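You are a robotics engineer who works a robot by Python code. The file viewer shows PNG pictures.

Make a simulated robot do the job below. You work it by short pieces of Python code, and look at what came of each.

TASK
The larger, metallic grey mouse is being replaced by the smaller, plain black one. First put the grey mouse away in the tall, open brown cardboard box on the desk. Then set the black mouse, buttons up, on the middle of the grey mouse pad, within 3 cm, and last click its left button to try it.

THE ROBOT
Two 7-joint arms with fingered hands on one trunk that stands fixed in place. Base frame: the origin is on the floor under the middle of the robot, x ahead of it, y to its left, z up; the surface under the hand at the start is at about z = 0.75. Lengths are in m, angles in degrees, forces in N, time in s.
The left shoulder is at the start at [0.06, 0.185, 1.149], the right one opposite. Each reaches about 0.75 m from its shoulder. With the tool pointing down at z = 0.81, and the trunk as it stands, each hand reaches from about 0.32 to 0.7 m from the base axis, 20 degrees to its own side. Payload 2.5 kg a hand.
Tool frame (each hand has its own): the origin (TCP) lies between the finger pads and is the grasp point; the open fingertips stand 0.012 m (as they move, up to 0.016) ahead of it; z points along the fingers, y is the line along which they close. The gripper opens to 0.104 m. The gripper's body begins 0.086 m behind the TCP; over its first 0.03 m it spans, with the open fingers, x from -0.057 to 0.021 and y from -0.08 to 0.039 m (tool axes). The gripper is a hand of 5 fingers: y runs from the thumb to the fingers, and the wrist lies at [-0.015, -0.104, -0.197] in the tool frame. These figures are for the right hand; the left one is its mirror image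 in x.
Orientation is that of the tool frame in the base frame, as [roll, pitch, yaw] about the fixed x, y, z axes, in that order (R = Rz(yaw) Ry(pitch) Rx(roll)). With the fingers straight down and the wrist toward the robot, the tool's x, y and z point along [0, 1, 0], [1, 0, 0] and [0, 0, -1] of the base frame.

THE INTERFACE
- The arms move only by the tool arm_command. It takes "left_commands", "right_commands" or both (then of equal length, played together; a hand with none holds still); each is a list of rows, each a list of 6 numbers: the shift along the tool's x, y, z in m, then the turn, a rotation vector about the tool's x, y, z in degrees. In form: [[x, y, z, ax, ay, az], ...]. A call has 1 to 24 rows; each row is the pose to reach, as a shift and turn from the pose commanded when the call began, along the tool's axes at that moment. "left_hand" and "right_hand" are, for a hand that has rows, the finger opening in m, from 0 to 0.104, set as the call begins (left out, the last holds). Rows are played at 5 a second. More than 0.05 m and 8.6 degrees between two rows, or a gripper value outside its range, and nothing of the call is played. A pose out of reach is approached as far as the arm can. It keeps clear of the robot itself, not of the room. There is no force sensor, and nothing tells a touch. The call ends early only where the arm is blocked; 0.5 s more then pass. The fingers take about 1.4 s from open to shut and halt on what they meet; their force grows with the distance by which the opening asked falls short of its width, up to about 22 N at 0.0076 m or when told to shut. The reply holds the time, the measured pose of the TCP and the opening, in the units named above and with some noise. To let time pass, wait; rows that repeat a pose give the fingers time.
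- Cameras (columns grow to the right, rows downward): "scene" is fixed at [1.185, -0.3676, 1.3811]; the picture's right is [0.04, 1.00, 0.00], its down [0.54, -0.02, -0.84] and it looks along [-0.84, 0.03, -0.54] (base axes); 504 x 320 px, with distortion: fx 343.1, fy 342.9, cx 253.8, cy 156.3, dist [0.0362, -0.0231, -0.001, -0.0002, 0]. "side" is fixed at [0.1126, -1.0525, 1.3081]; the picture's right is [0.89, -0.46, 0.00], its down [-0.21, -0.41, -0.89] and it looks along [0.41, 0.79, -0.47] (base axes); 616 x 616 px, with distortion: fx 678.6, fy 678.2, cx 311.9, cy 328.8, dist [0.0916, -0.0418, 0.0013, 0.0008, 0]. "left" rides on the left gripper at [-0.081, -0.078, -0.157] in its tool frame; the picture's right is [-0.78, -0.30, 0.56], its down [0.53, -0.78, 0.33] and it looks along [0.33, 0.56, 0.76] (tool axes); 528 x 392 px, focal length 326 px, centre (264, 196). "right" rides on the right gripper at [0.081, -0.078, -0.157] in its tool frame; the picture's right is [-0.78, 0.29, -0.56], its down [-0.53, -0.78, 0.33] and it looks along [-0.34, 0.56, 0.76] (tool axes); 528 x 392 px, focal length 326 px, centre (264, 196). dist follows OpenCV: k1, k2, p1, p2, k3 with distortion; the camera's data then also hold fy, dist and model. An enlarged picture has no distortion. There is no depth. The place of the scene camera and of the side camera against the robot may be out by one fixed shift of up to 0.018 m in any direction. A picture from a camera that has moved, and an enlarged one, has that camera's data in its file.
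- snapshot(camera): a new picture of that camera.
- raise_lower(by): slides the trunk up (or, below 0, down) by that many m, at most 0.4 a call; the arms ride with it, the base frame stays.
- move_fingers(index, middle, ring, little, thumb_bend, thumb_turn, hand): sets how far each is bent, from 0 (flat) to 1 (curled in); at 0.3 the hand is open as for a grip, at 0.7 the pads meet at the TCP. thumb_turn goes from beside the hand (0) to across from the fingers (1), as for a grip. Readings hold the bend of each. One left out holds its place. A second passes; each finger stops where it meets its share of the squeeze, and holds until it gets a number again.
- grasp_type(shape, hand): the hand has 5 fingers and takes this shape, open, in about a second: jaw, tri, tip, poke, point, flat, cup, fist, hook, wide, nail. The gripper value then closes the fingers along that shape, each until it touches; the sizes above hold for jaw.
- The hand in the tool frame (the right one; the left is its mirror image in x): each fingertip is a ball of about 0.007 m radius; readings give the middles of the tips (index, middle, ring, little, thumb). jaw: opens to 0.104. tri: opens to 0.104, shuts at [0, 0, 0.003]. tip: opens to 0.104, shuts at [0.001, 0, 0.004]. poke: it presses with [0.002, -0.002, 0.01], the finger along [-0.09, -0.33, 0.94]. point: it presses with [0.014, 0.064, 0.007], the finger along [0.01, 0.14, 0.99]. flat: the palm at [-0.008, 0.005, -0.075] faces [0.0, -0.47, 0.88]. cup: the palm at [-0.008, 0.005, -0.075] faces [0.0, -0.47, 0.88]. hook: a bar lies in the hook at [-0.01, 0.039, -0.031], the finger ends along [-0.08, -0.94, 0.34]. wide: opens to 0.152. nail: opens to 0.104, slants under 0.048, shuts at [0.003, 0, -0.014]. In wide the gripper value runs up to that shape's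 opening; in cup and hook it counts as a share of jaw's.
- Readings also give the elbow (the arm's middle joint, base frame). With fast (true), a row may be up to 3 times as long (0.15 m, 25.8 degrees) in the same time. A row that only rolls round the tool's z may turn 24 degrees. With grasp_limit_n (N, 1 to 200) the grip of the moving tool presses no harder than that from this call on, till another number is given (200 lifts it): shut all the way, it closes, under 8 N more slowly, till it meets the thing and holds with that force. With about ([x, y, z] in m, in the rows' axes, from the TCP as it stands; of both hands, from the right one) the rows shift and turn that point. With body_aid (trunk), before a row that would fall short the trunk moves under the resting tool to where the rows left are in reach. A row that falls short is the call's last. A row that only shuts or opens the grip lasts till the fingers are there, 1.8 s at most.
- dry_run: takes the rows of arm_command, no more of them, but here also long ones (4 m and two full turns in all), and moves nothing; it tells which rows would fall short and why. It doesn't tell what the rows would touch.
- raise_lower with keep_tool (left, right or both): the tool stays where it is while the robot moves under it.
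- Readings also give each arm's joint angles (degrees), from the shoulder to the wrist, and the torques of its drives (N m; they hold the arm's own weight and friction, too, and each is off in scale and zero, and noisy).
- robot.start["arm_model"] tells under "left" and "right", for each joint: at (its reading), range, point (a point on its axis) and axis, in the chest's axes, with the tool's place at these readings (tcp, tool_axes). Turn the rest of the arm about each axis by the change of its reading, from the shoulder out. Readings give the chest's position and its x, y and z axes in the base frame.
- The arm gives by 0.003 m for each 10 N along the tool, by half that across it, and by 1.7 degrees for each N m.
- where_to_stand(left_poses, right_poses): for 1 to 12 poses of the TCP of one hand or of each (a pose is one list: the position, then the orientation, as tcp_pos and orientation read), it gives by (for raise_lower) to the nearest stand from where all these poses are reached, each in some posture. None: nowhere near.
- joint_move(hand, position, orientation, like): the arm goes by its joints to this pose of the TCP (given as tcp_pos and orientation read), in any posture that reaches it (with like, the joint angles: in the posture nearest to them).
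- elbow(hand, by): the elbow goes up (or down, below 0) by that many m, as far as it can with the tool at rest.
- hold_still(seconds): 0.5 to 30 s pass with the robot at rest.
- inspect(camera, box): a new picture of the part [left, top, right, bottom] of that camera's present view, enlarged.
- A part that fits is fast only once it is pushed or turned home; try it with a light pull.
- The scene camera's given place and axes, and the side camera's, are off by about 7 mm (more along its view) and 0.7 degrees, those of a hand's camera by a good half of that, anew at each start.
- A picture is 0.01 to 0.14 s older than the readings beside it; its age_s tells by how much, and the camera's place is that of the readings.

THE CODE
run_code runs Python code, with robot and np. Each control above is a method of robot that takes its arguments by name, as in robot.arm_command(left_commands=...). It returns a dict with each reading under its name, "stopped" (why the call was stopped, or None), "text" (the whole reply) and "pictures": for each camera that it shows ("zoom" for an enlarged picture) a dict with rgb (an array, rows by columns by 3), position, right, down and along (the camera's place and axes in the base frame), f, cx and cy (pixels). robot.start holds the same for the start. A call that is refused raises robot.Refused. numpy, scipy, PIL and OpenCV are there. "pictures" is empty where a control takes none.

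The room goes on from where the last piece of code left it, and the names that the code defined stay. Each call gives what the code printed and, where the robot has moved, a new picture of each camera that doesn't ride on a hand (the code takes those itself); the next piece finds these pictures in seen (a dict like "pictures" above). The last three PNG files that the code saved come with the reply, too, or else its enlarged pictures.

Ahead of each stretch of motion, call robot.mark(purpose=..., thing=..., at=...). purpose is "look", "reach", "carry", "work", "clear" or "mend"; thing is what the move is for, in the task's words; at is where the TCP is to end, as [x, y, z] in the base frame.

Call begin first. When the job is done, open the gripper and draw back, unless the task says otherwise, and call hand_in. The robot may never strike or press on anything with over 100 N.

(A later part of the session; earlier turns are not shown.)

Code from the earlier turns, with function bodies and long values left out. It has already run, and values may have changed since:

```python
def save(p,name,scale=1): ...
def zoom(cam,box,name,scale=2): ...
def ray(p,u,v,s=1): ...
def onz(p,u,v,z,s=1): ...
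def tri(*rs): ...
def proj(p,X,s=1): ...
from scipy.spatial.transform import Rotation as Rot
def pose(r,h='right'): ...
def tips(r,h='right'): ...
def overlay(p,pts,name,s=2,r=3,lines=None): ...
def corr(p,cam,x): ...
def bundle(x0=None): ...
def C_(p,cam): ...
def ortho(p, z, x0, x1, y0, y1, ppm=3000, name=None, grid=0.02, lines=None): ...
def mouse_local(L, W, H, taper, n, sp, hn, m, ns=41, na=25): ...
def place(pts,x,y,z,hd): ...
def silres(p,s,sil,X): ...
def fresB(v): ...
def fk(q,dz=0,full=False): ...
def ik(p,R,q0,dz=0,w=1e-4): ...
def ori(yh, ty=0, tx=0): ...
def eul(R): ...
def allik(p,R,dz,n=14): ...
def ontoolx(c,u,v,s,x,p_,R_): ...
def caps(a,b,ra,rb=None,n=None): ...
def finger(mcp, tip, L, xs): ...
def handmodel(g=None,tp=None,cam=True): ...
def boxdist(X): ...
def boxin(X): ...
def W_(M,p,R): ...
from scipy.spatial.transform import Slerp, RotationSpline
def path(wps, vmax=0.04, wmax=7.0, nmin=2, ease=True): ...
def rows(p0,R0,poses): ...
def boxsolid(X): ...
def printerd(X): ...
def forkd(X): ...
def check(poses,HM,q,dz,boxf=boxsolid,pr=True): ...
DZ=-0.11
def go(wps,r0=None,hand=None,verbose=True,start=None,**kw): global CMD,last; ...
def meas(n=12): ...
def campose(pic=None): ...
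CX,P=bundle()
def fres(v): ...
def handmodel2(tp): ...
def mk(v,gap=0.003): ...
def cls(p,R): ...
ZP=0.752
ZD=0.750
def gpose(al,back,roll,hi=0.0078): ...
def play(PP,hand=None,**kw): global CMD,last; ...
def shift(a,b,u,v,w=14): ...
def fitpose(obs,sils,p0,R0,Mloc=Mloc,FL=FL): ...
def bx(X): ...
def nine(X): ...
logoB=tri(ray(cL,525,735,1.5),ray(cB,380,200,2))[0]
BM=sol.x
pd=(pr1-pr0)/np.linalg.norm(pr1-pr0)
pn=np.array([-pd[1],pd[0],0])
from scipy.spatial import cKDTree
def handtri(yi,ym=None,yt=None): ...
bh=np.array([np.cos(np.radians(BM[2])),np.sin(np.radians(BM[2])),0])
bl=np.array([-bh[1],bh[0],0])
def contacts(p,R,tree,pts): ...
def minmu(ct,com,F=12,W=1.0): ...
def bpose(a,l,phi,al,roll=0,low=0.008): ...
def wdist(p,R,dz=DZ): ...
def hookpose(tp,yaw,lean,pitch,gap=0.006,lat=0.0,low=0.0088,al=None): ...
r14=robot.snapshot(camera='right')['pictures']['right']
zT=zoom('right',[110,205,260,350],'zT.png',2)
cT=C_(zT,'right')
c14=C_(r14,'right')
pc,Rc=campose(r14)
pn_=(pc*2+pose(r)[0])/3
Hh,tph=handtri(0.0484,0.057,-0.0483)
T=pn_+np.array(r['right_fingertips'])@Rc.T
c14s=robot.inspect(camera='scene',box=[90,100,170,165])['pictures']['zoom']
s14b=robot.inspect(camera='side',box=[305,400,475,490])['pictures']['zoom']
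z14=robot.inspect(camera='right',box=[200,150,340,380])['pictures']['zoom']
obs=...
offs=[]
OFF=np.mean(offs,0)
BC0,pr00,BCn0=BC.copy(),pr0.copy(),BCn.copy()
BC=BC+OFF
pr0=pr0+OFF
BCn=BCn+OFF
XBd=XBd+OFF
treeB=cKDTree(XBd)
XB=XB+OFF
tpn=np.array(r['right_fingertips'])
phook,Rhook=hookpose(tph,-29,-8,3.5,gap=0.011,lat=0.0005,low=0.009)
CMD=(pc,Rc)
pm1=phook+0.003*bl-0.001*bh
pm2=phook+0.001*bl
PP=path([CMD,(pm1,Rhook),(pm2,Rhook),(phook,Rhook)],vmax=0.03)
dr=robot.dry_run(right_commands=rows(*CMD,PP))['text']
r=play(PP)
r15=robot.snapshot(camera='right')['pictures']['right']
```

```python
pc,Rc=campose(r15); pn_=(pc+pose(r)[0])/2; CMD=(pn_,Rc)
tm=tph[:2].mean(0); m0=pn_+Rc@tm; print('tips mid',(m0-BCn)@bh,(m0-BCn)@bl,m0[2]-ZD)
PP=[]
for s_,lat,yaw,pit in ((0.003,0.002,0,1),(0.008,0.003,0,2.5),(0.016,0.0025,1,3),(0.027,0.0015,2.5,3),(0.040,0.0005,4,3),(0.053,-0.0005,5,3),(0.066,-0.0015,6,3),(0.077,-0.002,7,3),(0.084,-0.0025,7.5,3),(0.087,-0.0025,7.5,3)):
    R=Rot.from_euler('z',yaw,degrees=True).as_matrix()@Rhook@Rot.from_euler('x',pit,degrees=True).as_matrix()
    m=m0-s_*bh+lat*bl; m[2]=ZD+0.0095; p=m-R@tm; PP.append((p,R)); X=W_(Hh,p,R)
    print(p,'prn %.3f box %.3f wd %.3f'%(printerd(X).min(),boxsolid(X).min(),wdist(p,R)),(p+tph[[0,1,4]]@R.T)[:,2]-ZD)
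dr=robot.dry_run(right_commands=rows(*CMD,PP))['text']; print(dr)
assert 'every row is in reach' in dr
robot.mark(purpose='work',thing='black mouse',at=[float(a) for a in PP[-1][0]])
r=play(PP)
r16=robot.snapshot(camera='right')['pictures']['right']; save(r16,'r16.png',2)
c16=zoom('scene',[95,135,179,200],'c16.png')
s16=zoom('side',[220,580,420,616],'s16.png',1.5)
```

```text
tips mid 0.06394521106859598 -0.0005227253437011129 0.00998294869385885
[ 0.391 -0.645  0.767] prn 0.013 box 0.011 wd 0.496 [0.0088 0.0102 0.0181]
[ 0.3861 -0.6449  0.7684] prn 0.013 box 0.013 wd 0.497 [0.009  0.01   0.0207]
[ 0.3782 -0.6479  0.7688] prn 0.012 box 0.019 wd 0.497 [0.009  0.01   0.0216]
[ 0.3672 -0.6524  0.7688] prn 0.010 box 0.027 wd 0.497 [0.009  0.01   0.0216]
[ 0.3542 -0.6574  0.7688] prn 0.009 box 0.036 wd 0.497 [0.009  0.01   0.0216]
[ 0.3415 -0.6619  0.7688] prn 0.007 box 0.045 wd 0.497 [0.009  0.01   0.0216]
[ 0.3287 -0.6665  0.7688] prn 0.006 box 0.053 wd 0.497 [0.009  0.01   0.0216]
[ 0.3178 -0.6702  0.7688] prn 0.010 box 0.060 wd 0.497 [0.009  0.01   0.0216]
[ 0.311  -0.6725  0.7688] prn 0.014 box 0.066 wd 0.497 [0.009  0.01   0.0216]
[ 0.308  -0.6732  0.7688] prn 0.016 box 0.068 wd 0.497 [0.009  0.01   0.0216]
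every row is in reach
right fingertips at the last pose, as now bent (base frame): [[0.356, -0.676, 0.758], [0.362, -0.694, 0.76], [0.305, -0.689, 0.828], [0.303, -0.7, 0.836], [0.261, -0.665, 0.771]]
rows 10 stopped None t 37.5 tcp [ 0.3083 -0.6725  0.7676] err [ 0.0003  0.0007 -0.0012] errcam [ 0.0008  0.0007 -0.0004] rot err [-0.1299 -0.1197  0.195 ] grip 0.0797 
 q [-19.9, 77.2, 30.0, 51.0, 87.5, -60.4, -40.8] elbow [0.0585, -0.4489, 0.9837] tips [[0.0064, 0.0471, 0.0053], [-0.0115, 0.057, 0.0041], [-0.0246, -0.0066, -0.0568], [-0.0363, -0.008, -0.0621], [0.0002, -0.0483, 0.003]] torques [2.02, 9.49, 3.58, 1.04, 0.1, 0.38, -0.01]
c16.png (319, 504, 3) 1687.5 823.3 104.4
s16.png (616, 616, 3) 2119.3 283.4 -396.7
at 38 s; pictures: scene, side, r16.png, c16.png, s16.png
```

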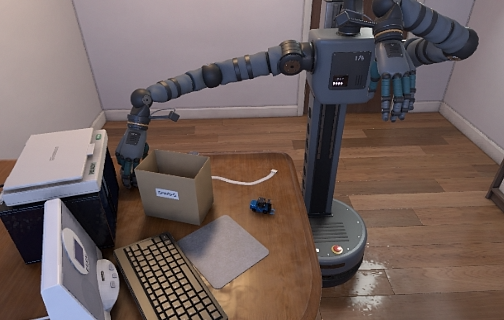

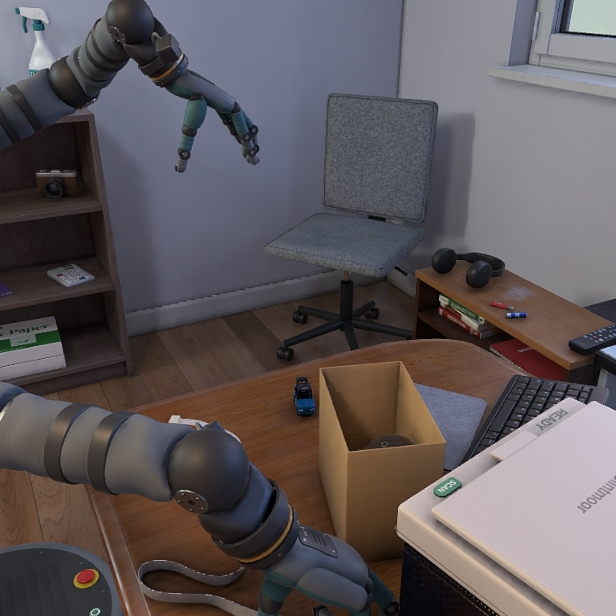

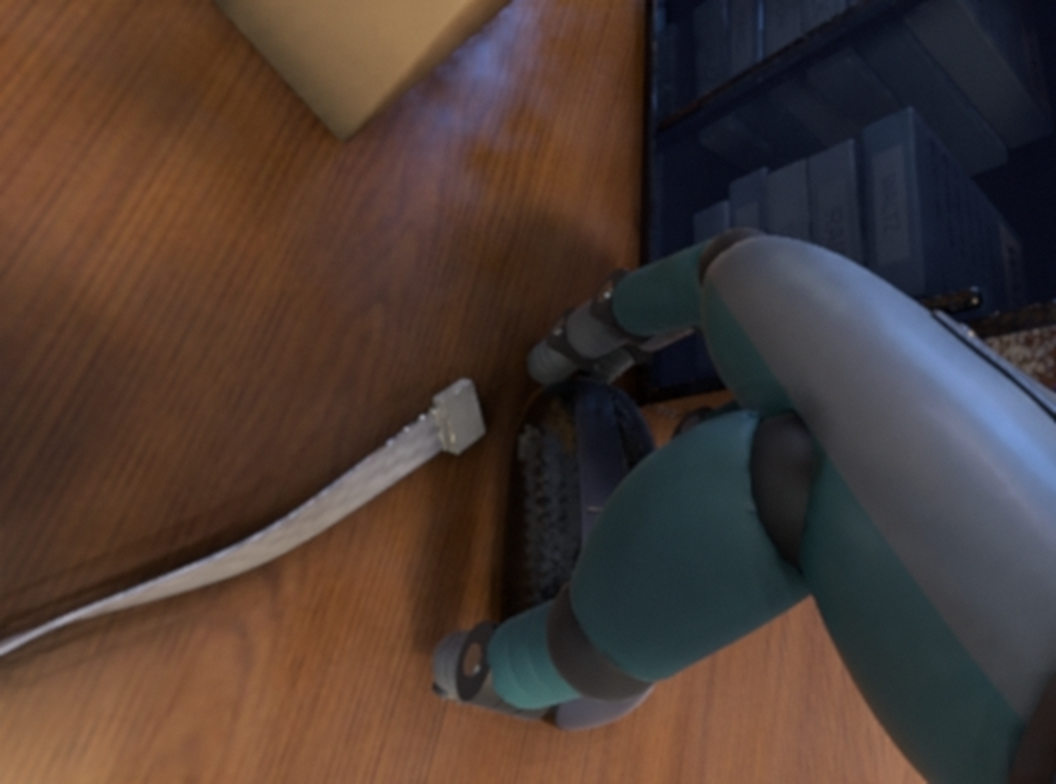

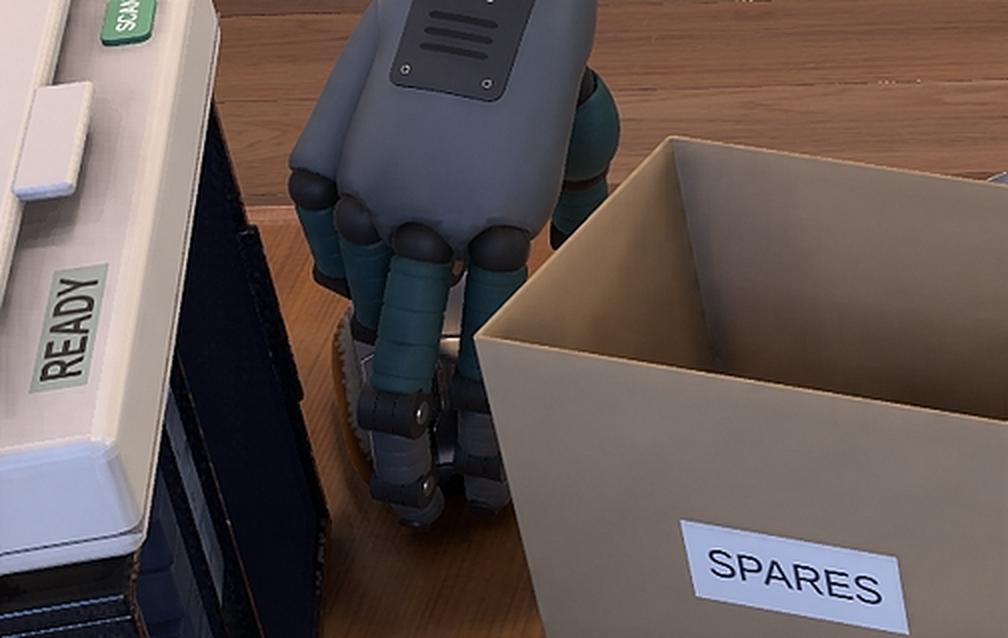

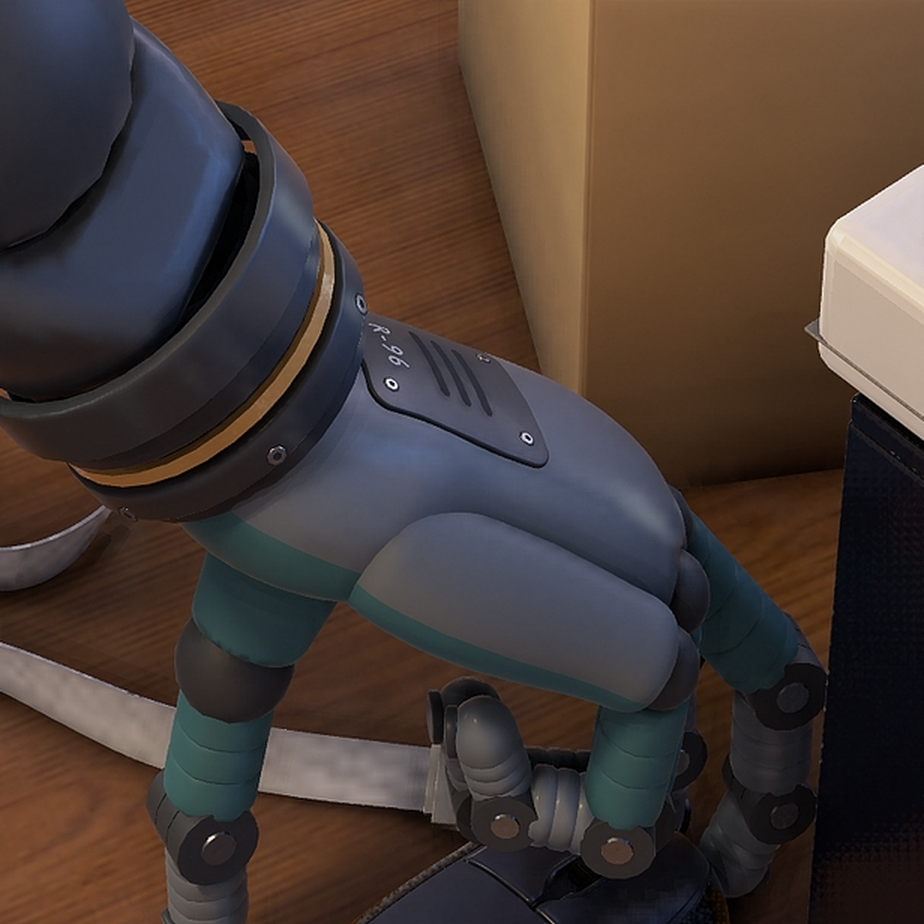

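```python
pc,Rc=campose(r16); pn_=(pc+pose(r)[0])/2; CMD=(pn_,Rc)
m1=pn_+Rc@tm; H1=BM[2]+7.5; h1=np.array([np.cos(np.radians(H1)),np.sin(np.radians(H1)),0])
B1=m1-0.0595*h1; B1[2]=ZD; print(B1)
MlocB=mouse_local(*BM[3:]); X1=place(MlocB,B1[0],B1[1],ZD,H1); t1=cKDTree(place(mouse_local(*BM[3:],ns=81,na=41),B1[0],B1[1],ZD,H1))
overlay(C_(r16,'right'),X1[::3],'a.png',2,1)
Rb=ori(H1-90,9); pb_=B1-0.006*h1; pb_[2]=ZD+0.013
ppre=pb_+[0,0,0.058]-0.008*h1
H100,_=handtri(0.057)
WP=[(pn_+[0.002,0.003,0.022],Rc),(np.array([0.292,-0.682,0.818]),ori(-32,-1,4)),(ppre,Rb)]
PP=path([CMD]+WP,vmax=0.025,wmax=7.8)
q=np.array(r['right_joint angles'])
for p,R in PP+[(pb_,Rb)]:
    X=W_(H100,p,R); q,e=ik(p,R,q,DZ,w=1e-3); print(p,'prn %.3f box %.3f mouse %.3f wd %.3f'%(printerd(X).min(),boxsolid(X).min(),(t1.query(X[:,:3])[0]-X[:,3]).min(),wdist(p,R)),q.round(0))
print(robot.dry_run(right_commands=rows(*CMD,PP+[(pb_,Rb),(np.array([0.3,-0.64,0.95]),Rb),(np.array([0.58,-0.42,0.94]),Rb),(np.array([0.600,-0.415,0.765]),Rb)]))['text'])
```

```text
[ 0.3031 -0.7047  0.75  ]
[ 0.3099 -0.6706  0.7791] prn 0.016 box 0.064 mouse 0.004 wd 0.494 [-19.  78.  29.  51.  88. -61. -40.]
[ 0.3101 -0.6697  0.7941] prn 0.016 box 0.064 mouse 0.012 wd 0.491 [-21.  78.  34.  52.  86. -64. -38.]
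[ 0.3055 -0.6719  0.8042] prn 0.017 box 0.072 mouse 0.015 wd 0.490 [-23.  78.  40.  53.  82. -66. -34.]
[ 0.2987 -0.6757  0.8121] prn 0.009 box 0.085 mouse 0.018 wd 0.488 [-24.  76.  45.  54.  78. -68. -27.]
[ 0.2932 -0.68    0.817 ] prn 0.004 box 0.098 mouse 0.022 wd 0.486 [-25.  75.  49.  55.  74. -69. -19.]
[ 0.2917 -0.6838  0.8184] prn 0.011 box 0.108 mouse 0.024 wd 0.484 [-26.  74.  51.  57.  71. -69. -11.]
[ 0.2912 -0.6875  0.8192] prn 0.013 box 0.116 mouse 0.026 wd 0.481 [-26.  73.  52.  58.  67. -68.  -3.]
[ 0.2907 -0.6914  0.8199] prn 0.016 box 0.116 mouse 0.029 wd 0.478 [-26.  72.  53.  60.  64. -68.   4.]
[ 0.2904 -0.6955  0.8203] prn 0.022 box 0.113 mouse 0.033 wd 0.475 [-27.  72.  53.  61.  61. -67.  11.]
[ 0.2901 -0.6998  0.8207] prn 0.029 box 0.110 mouse 0.036 wd 0.472 [-27.  71.  53.  62.  58. -67.  18.]
[ 0.29   -0.7042  0.8209] prn 0.035 box 0.108 mouse 0.039 wd 0.470 [-27.  71.  53.  63.  55. -67.  25.]
[ 0.2899 -0.7077  0.821 ] prn 0.040 box 0.106 mouse 0.041 wd 0.470 [-26.  70.  52.  64.  53. -66.  30.]
[ 0.2899 -0.7093  0.821 ] prn 0.042 box 0.106 mouse 0.042 wd 0.469 [-26.  70.  52.  64.  52. -67.  33.]
[ 0.2975 -0.7067  0.763 ] prn 0.034 box 0.060 mouse 0.005 wd 0.476 [-21.  67.  40.  61.  51. -58.  35.]
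every row is in reach
right fingertips at the last pose, as now bent (base frame): [[0.621, -0.457, 0.76], [0.609, -0.472, 0.759], [0.566, -0.42, 0.816], [0.553, -0.423, 0.82], [0.584, -0.37, 0.761]]
at 38 s; pictures: scene, side, a.png
```

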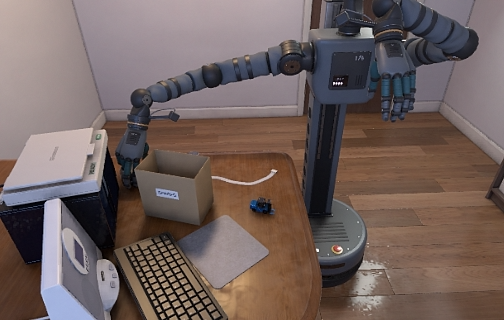

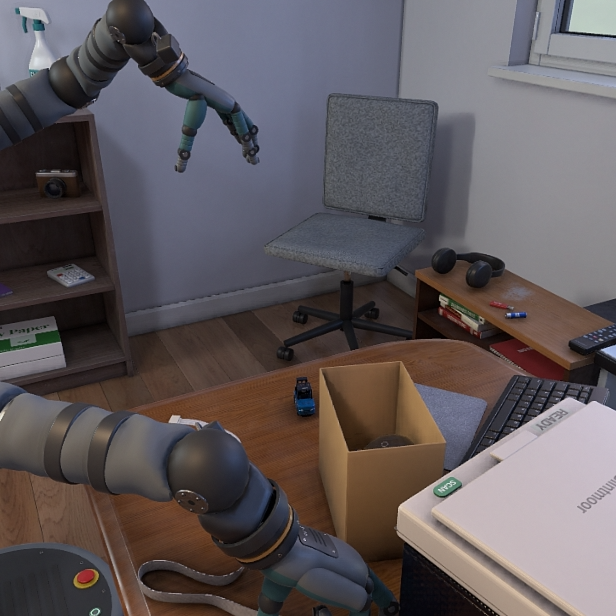

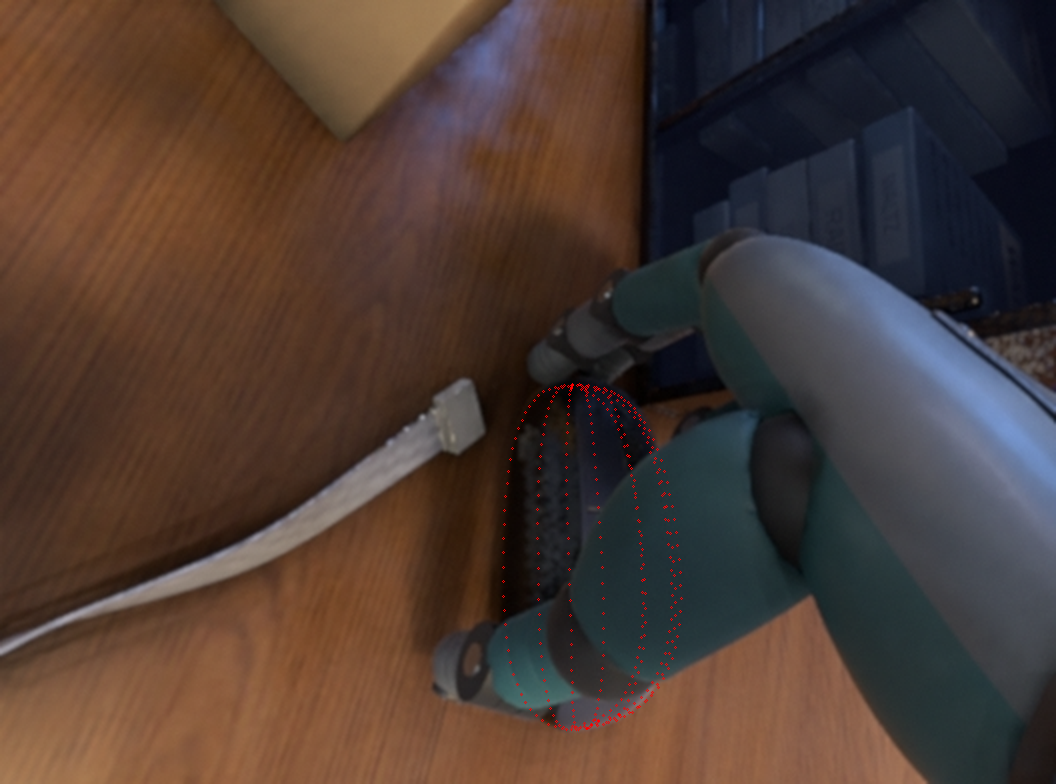

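```python
WP=[(pn_+[0.002,0.003,0.022],Rc),(np.array([0.285,-0.678,0.818]),ori(-32,-1,4)),(ppre,Rb)]
PP=path([CMD]+WP,vmax=0.025,wmax=7.8)
cl_=[(printerd(W_(H100,p,R)).min(),(t1.query(W_(H100,p,R)[:,:3])[0]-H100[:,3]).min()) for p,R in PP]; print(np.round(cl_,3).T)
assert min(c[0] for c in cl_)>0.008
robot.mark(purpose='reach',thing='black mouse',at=[float(a) for a in pb_])
r=play(PP,hand=0.102)
r17=robot.snapshot(camera='right')['pictures']['right']; overlay(C_(r17,'right'),X1[::3],'r17.png',2,1)
c17=robot.inspect(camera='scene',box=[95,140,179,200])['pictures']['zoom']; overlay(C_(c17,'scene'),(X1-OFF)[::3],'c17.png',2,1)
```

```text
[[0.016 0.017 0.019 0.012 0.011 0.017 0.02  0.022 0.026 0.031 0.037 0.04
  0.042]
 [0.004 0.012 0.014 0.017 0.02  0.022 0.024 0.027 0.03  0.034 0.038 0.041
  0.042]]
rows 13 stopped None t 41.3 tcp [ 0.289  -0.7088  0.8222] err [-0.0009  0.0005  0.0012] errcam [0.0004 0.0007 0.0018] rot err [-0.2645  0.2635  0.0412] grip 0.1026 
 q [-29.2, 70.2, 54.6, 65.7, 51.8, -67.0, 33.5] elbow [0.0333, -0.4478, 0.9656] tips [[0.0084, 0.0556, 0.0043], [-0.0091, 0.0581, 0.0043], [-0.0246, -0.0066, -0.0568], [-0.0363, -0.008, -0.0621], [0.0007, -0.0588, 0.0019]] torques [1.56, 9.21, 4.12, 2.09, -0.25, 0.66, 0.09]
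at 41 s; pictures: scene, side, r17.png, c17.png
```

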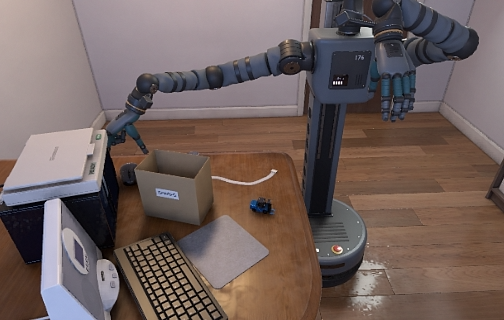

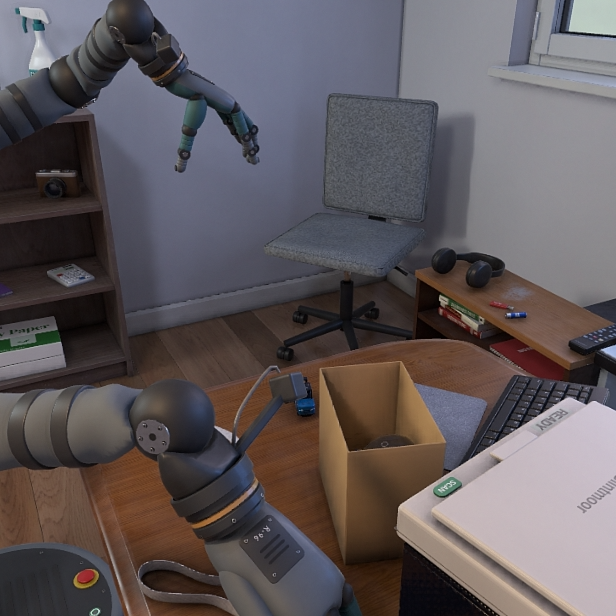

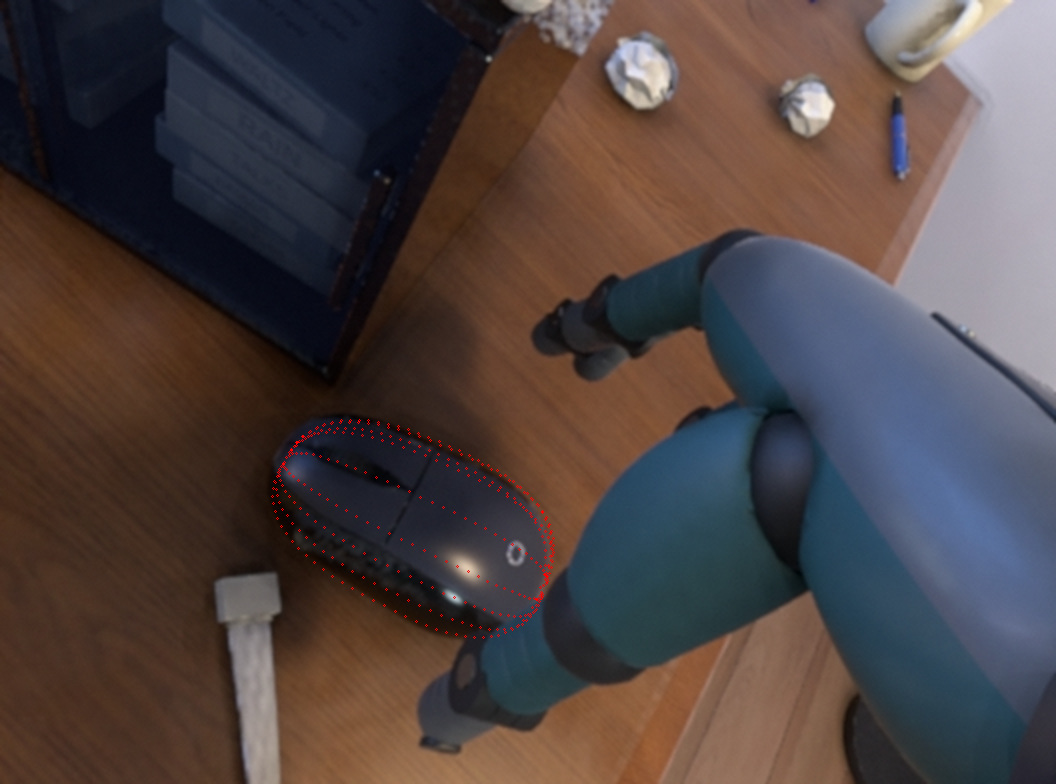

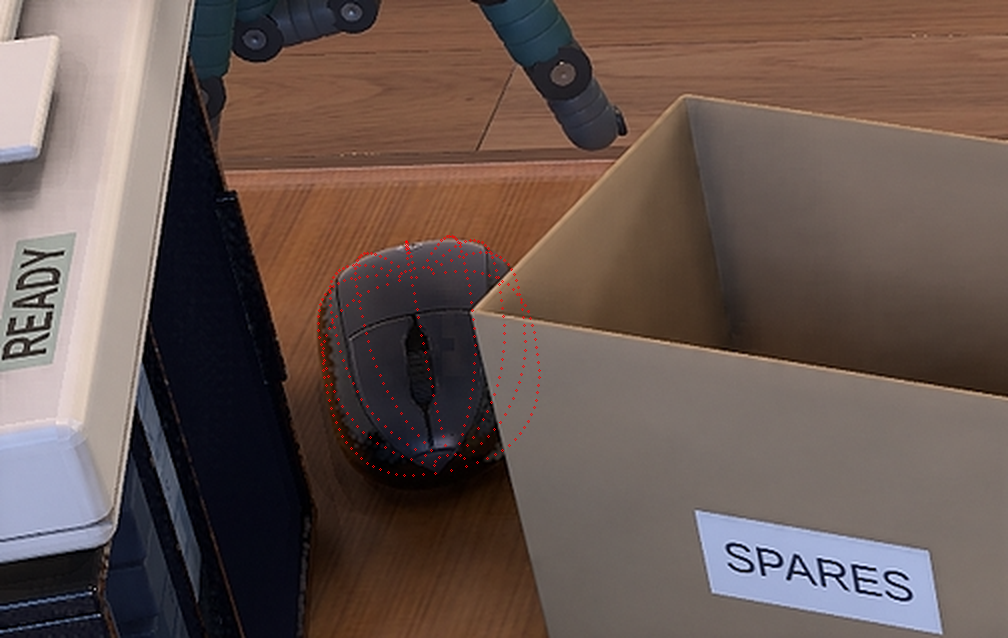

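```python
pc,Rc=campose(r17); pn_=(pc+pose(r)[0])/2; CMD=((2*pn_+CMD[0])/3,Rc)
l1=np.array([-h1[1],h1[0],0])
Rb=ori(H1-90,8,-1.2); pb_=B1-0.006*h1-0.0008*l1
tc=np.array([[0.0088,0.036,0.004],[-0.0088,0.036,0.004],[0,-0.037,0.0029]])
pb_[2]=ZD+0.0083-(tc@Rb.T)[:,2].min(); print(pb_,(pb_+tc@Rb.T)[:,2]-ZD)
sl=Slerp([0,1],Rot.from_matrix([CMD[1],Rb]))
PP=[(CMD[0]+(pb_-CMD[0])*np.array([g,g,f]),sl(g).as_matrix()) for f,g in zip((0.2,0.52,0.8,0.95,1.0),(0.4,0.8,1,1,1))]
r=play(PP,hand=0.088)
r18=robot.snapshot(camera='right')['pictures']['right']; save(r18,'r18.png',2)
c18=zoom('scene',[95,140,179,200],'c18.png')
pc,Rc=campose(r18); print(((pc+pose(r)[0])/2+np.array(r['right_fingertips'])@Rc.T)[:,2]-ZD)
```

```text
[ 0.2977 -0.7074  0.7627] [0.0107 0.0083 0.0091]
rows 5 stopped None t 42.7 tcp [ 0.2975 -0.7072  0.762 ] err [-0.0002  0.0002 -0.0007] errcam [ 0.      0.0005 -0.0001] rot err [ 0.2263 -0.0122  0.1195] grip 0.0903 
 q [-25.9, 67.6, 41.7, 63.5, 50.8, -56.6, 37.7] elbow [0.034, -0.4431, 0.9517] tips [[0.0079, 0.0481, 0.0054], [-0.0091, 0.0515, 0.0042], [-0.0254, -0.0074, -0.0553], [-0.0364, -0.0083, -0.0615], [-0.0001, -0.0511, 0.0027]] torques [1.37, 9.18, 3.84, 1.7, -0.27, 0.57, 0.0]
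c18.png (319, 504, 3) 1826.6 870.3 86.7
[0.0089 0.0078 0.0634 0.068  0.0088]
at 43 s; pictures: scene, side, r18.png, c18.png
```

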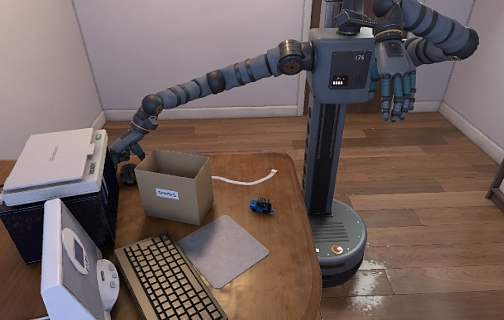

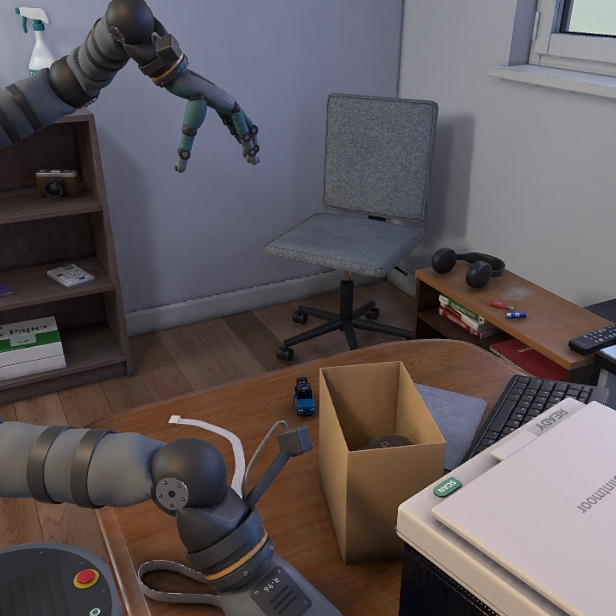

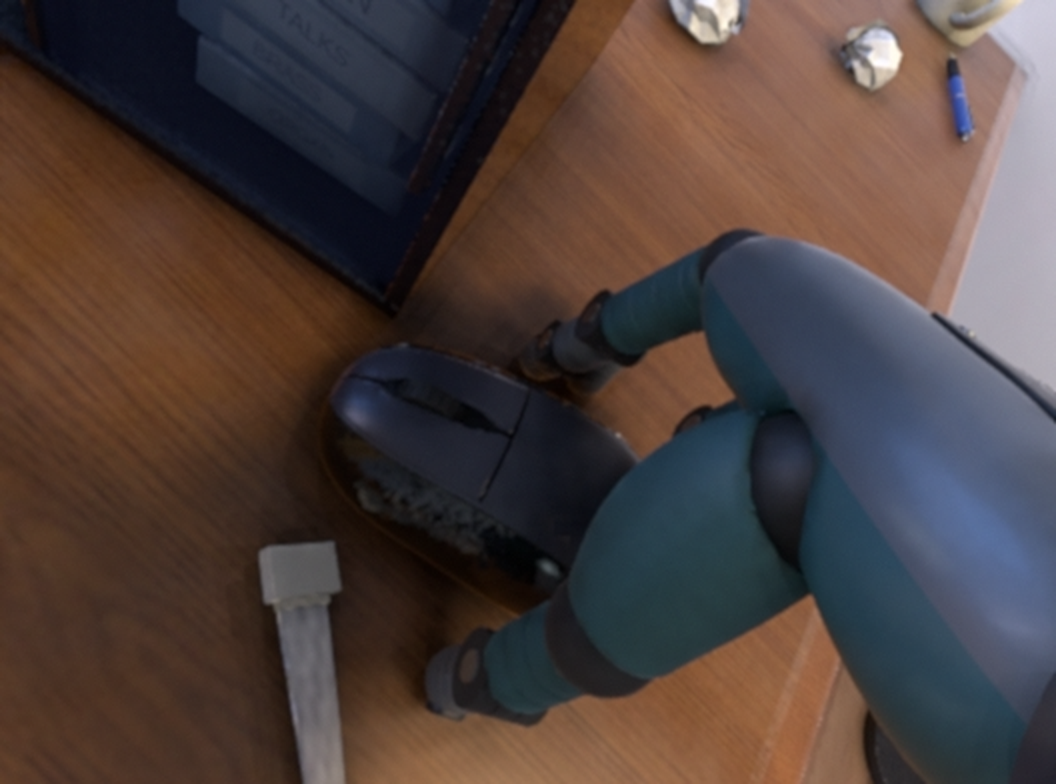

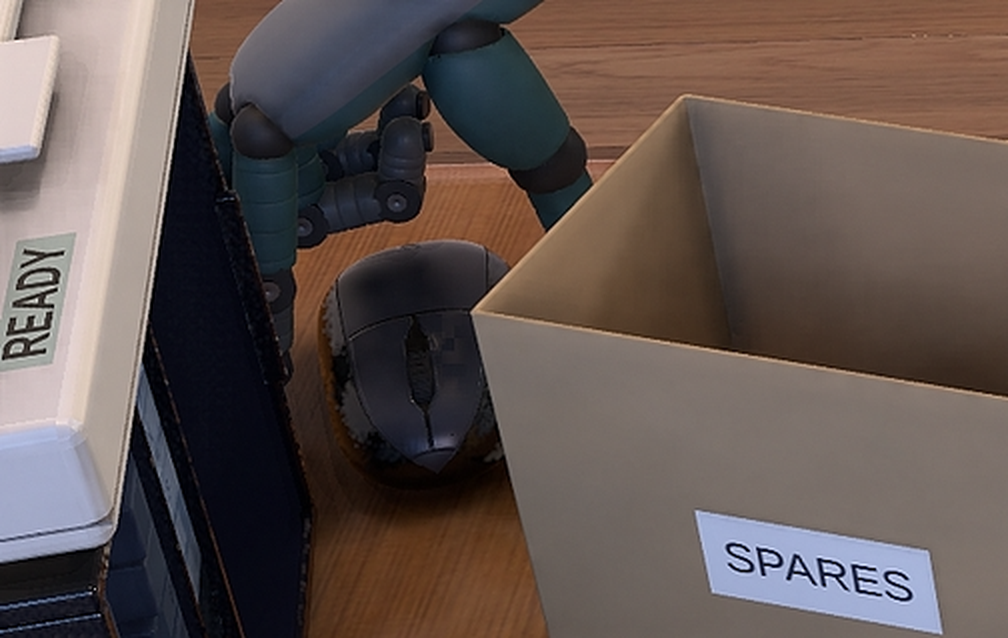

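```python
r=play([CMD]*5,hand=0.0,grasp_limit_n=15)
r19=robot.snapshot(camera='right')['pictures']['right']; save(r19,'r19.png',2)
pc,Rc=campose(r19); pgB=(pc+pose(r)[0]+CMD[0])/3; RgB=Rc
print('grip',r['right_grip_width'])
assert 0.05<r['right_grip_width']<0.066
PADC=np.array([0.606,-0.413,ZP])
robot.mark(purpose='carry',thing='black mouse',at=[0.600,-0.415,0.765])
p0=CMD[0]
r=play([(p0+[0,0,z],Rb) for z in (0.004,0.012,0.022,0.028)])
r20=robot.snapshot(camera='right')['pictures']['right']; save(r20,'r20.png',2)
c20=zoom('scene',[95,135,179,195],'c20.png')
```

```text
rows 5 stopped None t 44.1 tcp [ 0.2974 -0.7074  0.7621] err [-0.0003  0.     -0.0006] errcam [-0.0001  0.0002  0.0001] rot err [0.2486 0.1019 0.1273] grip 0.0546 
 q [-25.9, 67.8, 41.6, 63.4, 50.8, -56.7, 37.6] elbow [0.034, -0.4431, 0.9517] tips [[0.0074, 0.037, 0.0036], [-0.0088, 0.0374, 0.0033], [-0.0256, -0.0064, -0.0636], [-0.0355, -0.0059, -0.0699], [0.0012, -0.0316, 0.0029]] torques [1.16, 8.73, 3.86, 1.95, -0.25, 0.49, 0.11]
grip 0.0546
rows 4 stopped None t 45.4 tcp [ 0.2977 -0.7081  0.7903] err [-0.     -0.0007 -0.0004] errcam [0.0001 0.0005 0.0005] rot err [ 0.3878 -0.0154  0.0523] grip 0.054 
 q [-26.8, 69.1, 46.8, 65.0, 50.7, -61.6, 36.4] elbow [0.0371, -0.4398, 0.9617] tips [[0.0074, 0.037, 0.0036], [-0.0088, 0.0374, 0.0033], [-0.025, -0.0038, -0.0659], [-0.0371, -0.0061, -0.0707], [0.0012, -0.0316, 0.0029]] torques [2.11, 10.38, 3.99, 1.81, -0.21, 0.74, 0.04]
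c20.png (319, 504, 3) 1826.6 870.3 113.0
at 45 s; pictures: scene, side, r19.png, r20.png, c20.png
```

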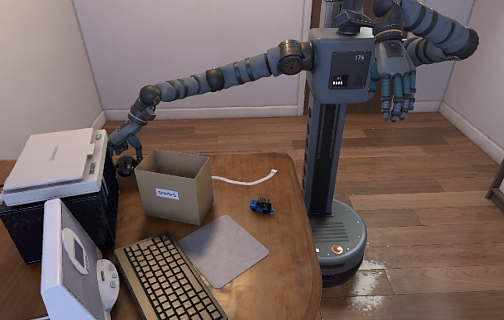

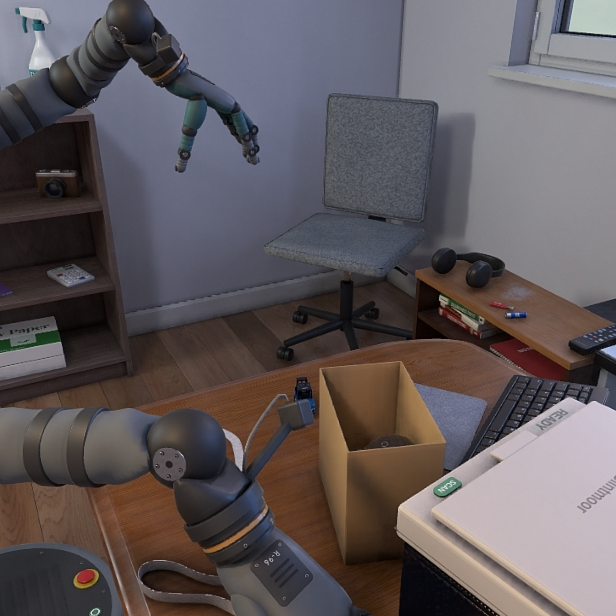

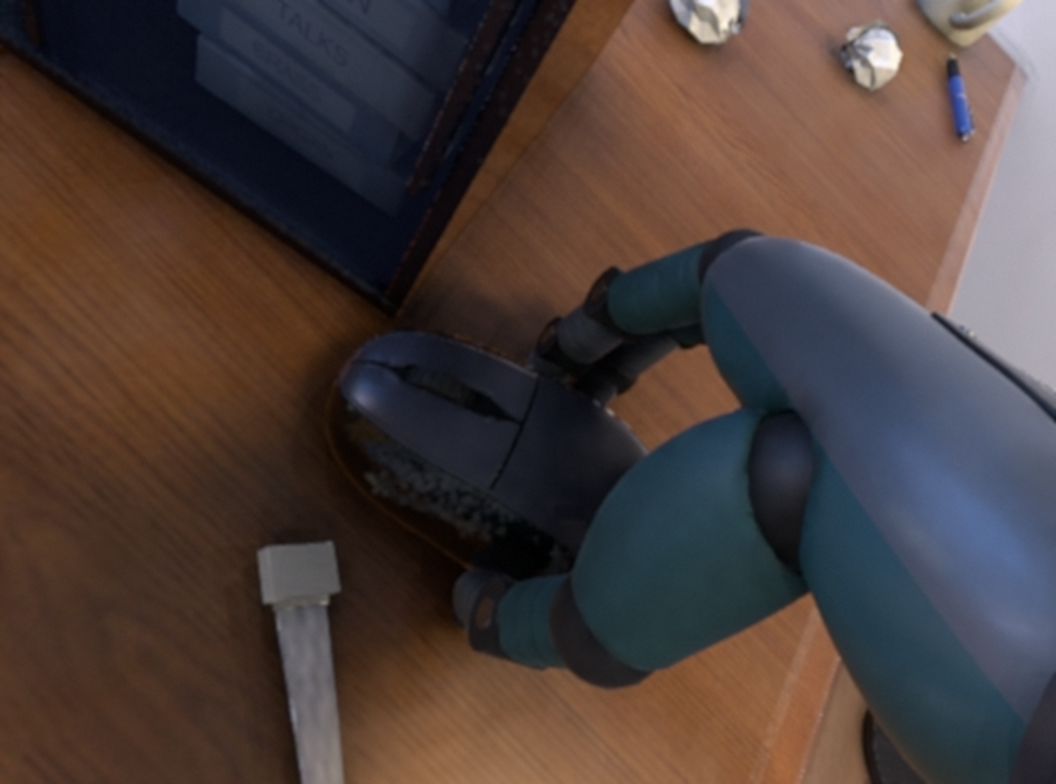

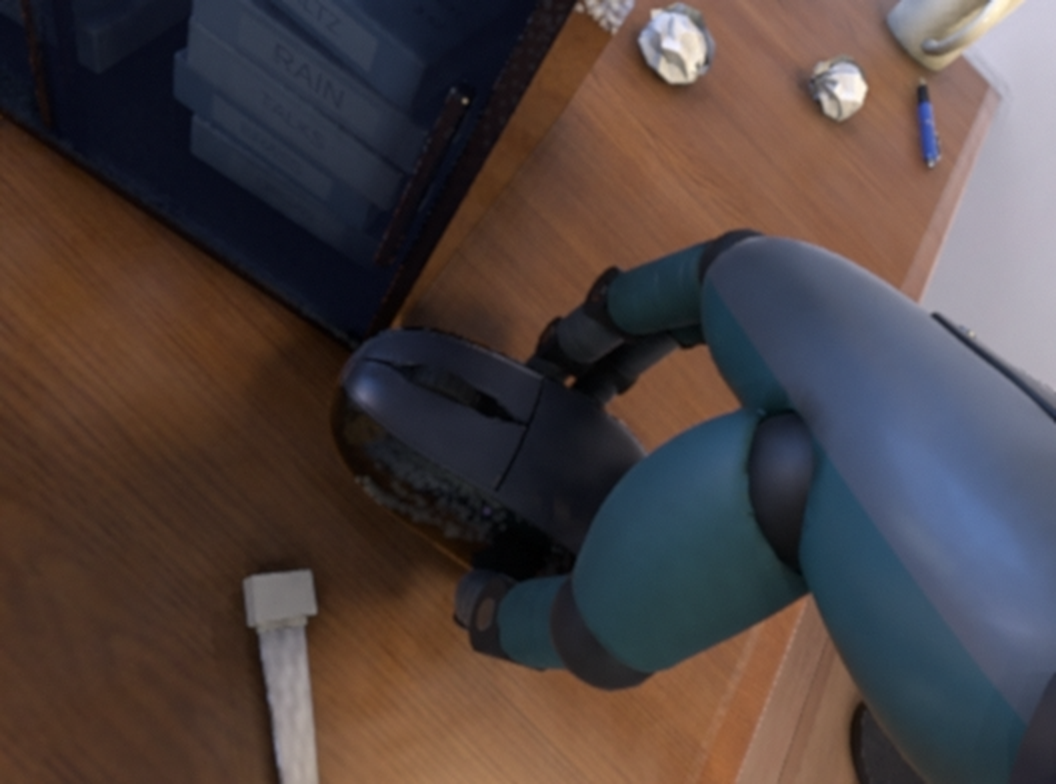

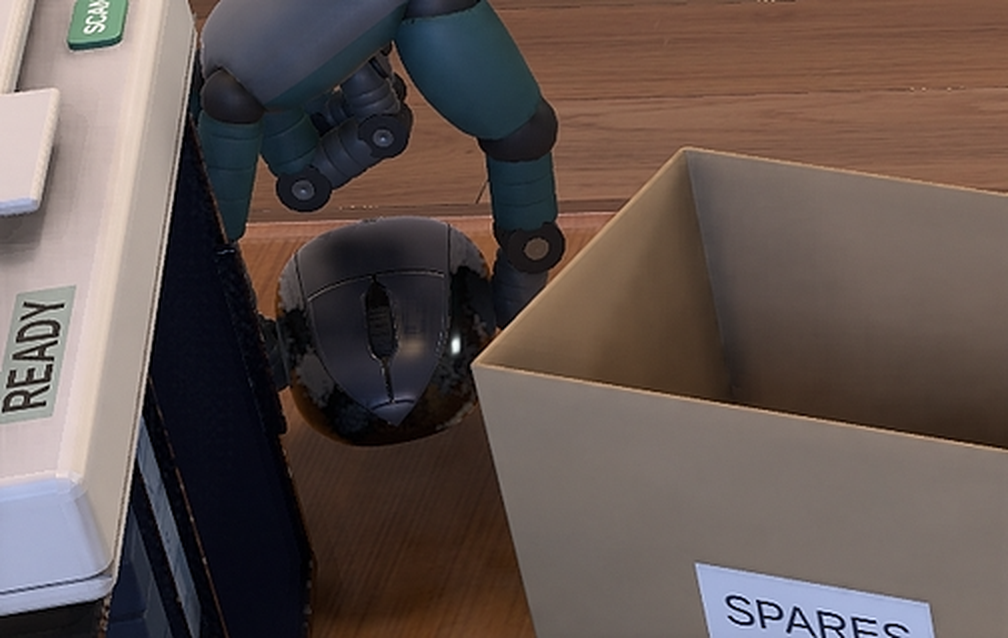

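```python
zA3=robot.inspect(camera='scene',box=[175,210,280,292])['pictures']['zoom']; cA3=C_(zA3,'scene')
def line2(c,a,b,s=2): A=onz(c,*a,ZP,s)[:2];B=onz(c,*b,ZP,s)[:2]; d=(B-A)/np.linalg.norm(B-A); return A,d
def inter(l1,l2): t=np.linalg.solve(np.stack([l1[1],-l2[1]],1),l2[0]-l1[0]); return l1[0]+t[0]*l1[1]
e_near=line2(cA3,(520,52),(810,300)); e_left=line2(cA3,(815,350),(450,606)); e_far=line2(cA3,(385,595),(240,440)); e_right=line2(cA3,(130,232),(465,43))
cs=np.array([inter(e_near,e_left),inter(e_left,e_far),inter(e_far,e_right),inter(e_right,e_near)]); print(cs,cs.mean(0),np.linalg.norm(np.roll(cs,1,0)-cs,axis=1))
PADC=np.r_[cs.mean(0),ZP]; overlay(cA3,[PADC],'a.png',2,4,lines=[np.c_[np.vstack([cs,cs[:1]]),np.full(5,ZP)]])
BC=BC0+OFF*0.6
# mouse in the tool frame
Bt=(B1-0.0035*l1-pgB)@RgB; MB=(X1-0.0035*l1-pgB)@RgB
HB,_=handtri(0.037,0.037,-0.032); HBo,_=handtri(0.049)
HMB=np.vstack([HB,np.c_[MB[::3],np.zeros(len(MB[::3]))]])
for H2 in (19.5,12,5):
    R=Rot.from_euler('z',H2-H1,degrees=True).as_matrix()@Rb; p=PADC-R@Bt; print(H2,p,'box %.3f wd %.3f'%(boxsolid(W_(HBo,p,R)).min(),wdist(p,R)))
H2=15; Rpad=Rot.from_euler('z',H2-H1,degrees=True).as_matrix()@Rb; ppad=PADC+[0.002,0.002,0]-Rpad@Bt
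pc,Rc=campose(r20); CMD=((pc+pose(r)[0]+CMD[0])/3,Rc)
WP=[(np.array([0.295,-0.66,0.86]),Rb),(np.array([0.35,-0.55,0.94]),Rb),(np.array([0.49,-0.44,0.945]),Rb),(np.array([0.592,-0.40,0.89]),Rpad),(ppad+[0.002,0.002,0.022],Rpad)]
PP=path([CMD]+WP,vmax=0.038)
q=check(PP,HMB,np.array(r['right_joint angles']),DZ)
print([round(wdist(p,R),3) for p,R in PP])
print(robot.dry_run(right_commands=rows(*CMD,PP+[(ppad,Rpad)]))['text'])
```

```text
[[ 0.6252 -0.296 ]
 [ 0.7229 -0.4203]
 [ 0.5862 -0.5327]
 [ 0.4856 -0.4054]] [ 0.605  -0.4136] [0.1773 0.1581 0.177  0.1622]
19.5 [ 0.5983 -0.4129  0.7645] box 0.019 wd 0.490
12 [ 0.5984 -0.412   0.7645] box 0.021 wd 0.499
5 [ 0.5987 -0.4112  0.7645] box 0.026 wd 0.509
0 [ 0.296 -0.698  0.807] box 0.086 arm-box 0.154 prn 0.021 fork 0.323 desk 0.045 [-28.  69.  50.  69.  49. -65.  37.] 0.0000
1 [ 0.295 -0.678  0.838] box 0.073 arm-box 0.171 prn 0.034 fork 0.327 desk 0.076 [-30.  67.  57.  77.  47. -74.  39.] 0.0000
2 [ 0.295 -0.656  0.864] box 0.056 arm-box 0.189 prn 0.035 fork 0.313 desk 0.102 [-30.  66.  62.  85.  45. -81.  42.] 0.0000
3 [ 0.302 -0.63   0.89 ] box 0.036 arm-box 0.207 prn 0.046 fork 0.295 desk 0.128 [-30.  68.  64.  92.  45. -88.  46.] 0.0000
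4 [ 0.316 -0.602  0.914] box 0.017 arm-box 0.222 prn 0.057 fork 0.274 desk 0.153 [-30.  71.  63.  97.  46. -94.  51.] 0.0000
5 [ 0.333 -0.573  0.933] box 0.028 arm-box 0.232 prn 0.078 fork 0.254 desk 0.171 [-29.  75.  61. 100.  49. -98.  58.] 0.0000
6 [ 0.352 -0.547  0.94 ] box 0.034 arm-box 0.233 prn 0.100 fork 0.233 desk 0.178 [-30.  80.  59. 102.  52. -99.  65.] 0.0000
7 [ 0.375 -0.522  0.942] box 0.032 arm-box 0.228 prn 0.119 fork 0.210 desk 0.180 [-31.  85.  55. 103.  55. -97.  73.] 0.0000
8 [ 0.402 -0.498  0.943] box 0.031 arm-box 0.220 prn 0.137 fork 0.190 desk 0.181 [-35.  93.  53. 102.  59. -94.  80.] 0.0000
9 [ 0.433 -0.474  0.944] box 0.032 arm-box 0.214 prn 0.153 fork 0.175 desk 0.182 [-39. 101.  52.  99.  63. -91.  87.] 0.0000
10 [ 0.465 -0.454  0.945] box 0.032 arm-box 0.211 prn 0.166 fork 0.161 desk 0.183 [-44. 110.  53.  94.  66. -88.  91.] 0.0000
11 [ 0.496 -0.437  0.945] box 0.032 arm-box 0.212 prn 0.175 fork 0.153 desk 0.183 [-49. 118.  54.  88.  69. -85.  94.] 0.0000
12 [ 0.531 -0.421  0.936] box 0.026 arm-box 0.207 prn 0.183 fork 0.141 desk 0.174 [-56. 126.  55.  78.  72. -83.  96.] 0.0000
13 [ 0.567 -0.407  0.917] box 0.035 arm-box 0.198 prn 0.190 fork 0.132 desk 0.155 [-63. 135.  56.  67.  74. -79.  97.] 0.0000
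14 [ 0.59  -0.4    0.895] box 0.049 arm-box 0.193 prn 0.195 fork 0.121 desk 0.133 [-64. 144.  45.  58.  84. -72.  98.] 0.0000
15 [ 0.597 -0.4    0.869] box 0.041 arm-box 0.177 prn 0.196 fork 0.104 desk 0.107 [-64. 145.  38.  60.  87. -65. 102.] 0.0067
16 [ 0.601 -0.402  0.833] box 0.031 arm-box 0.151 prn 0.198 fork 0.088 desk 0.071 [-64. 145.  31.  64.  87. -57. 108.] 0.0176
17 [ 0.602 -0.406  0.802] box 0.028 arm-box 0.127 prn 0.197 fork 0.084 desk 0.040 [-64. 145.  25.  68.  87. -50. 113.] 0.0285
18 [ 0.602 -0.408  0.787] box 0.026 arm-box 0.115 prn 0.194 fork 0.086 desk 0.025 [-64. 145.  22.  69.  86. -47. 115.] 0.0346
[np.float64(0.459), np.float64(0.438), np.float64(0.417), np.float64(0.397), np.float64(0.382), np.float64(0.37), np.float64(0.362), np.float64(0.359), np.float64(0.362), np.float64(0.372), np.float64(0.388), np.float64(0.407), np.float64(0.433), np.float64(0.46), np.float64(0.479), np.float64(0.484), np.float64(0.488), np.float64(0.492), np.float64(0.495)]
every row is in reach
right fingertips at the last pose, as now bent (base frame): [[0.618, -0.445, 0.762], [0.602, -0.449, 0.76], [0.566, -0.415, 0.825], [0.554, -0.416, 0.828], [0.594, -0.381, 0.76]]
at 45 s; pictures: scene, side, a.png
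```

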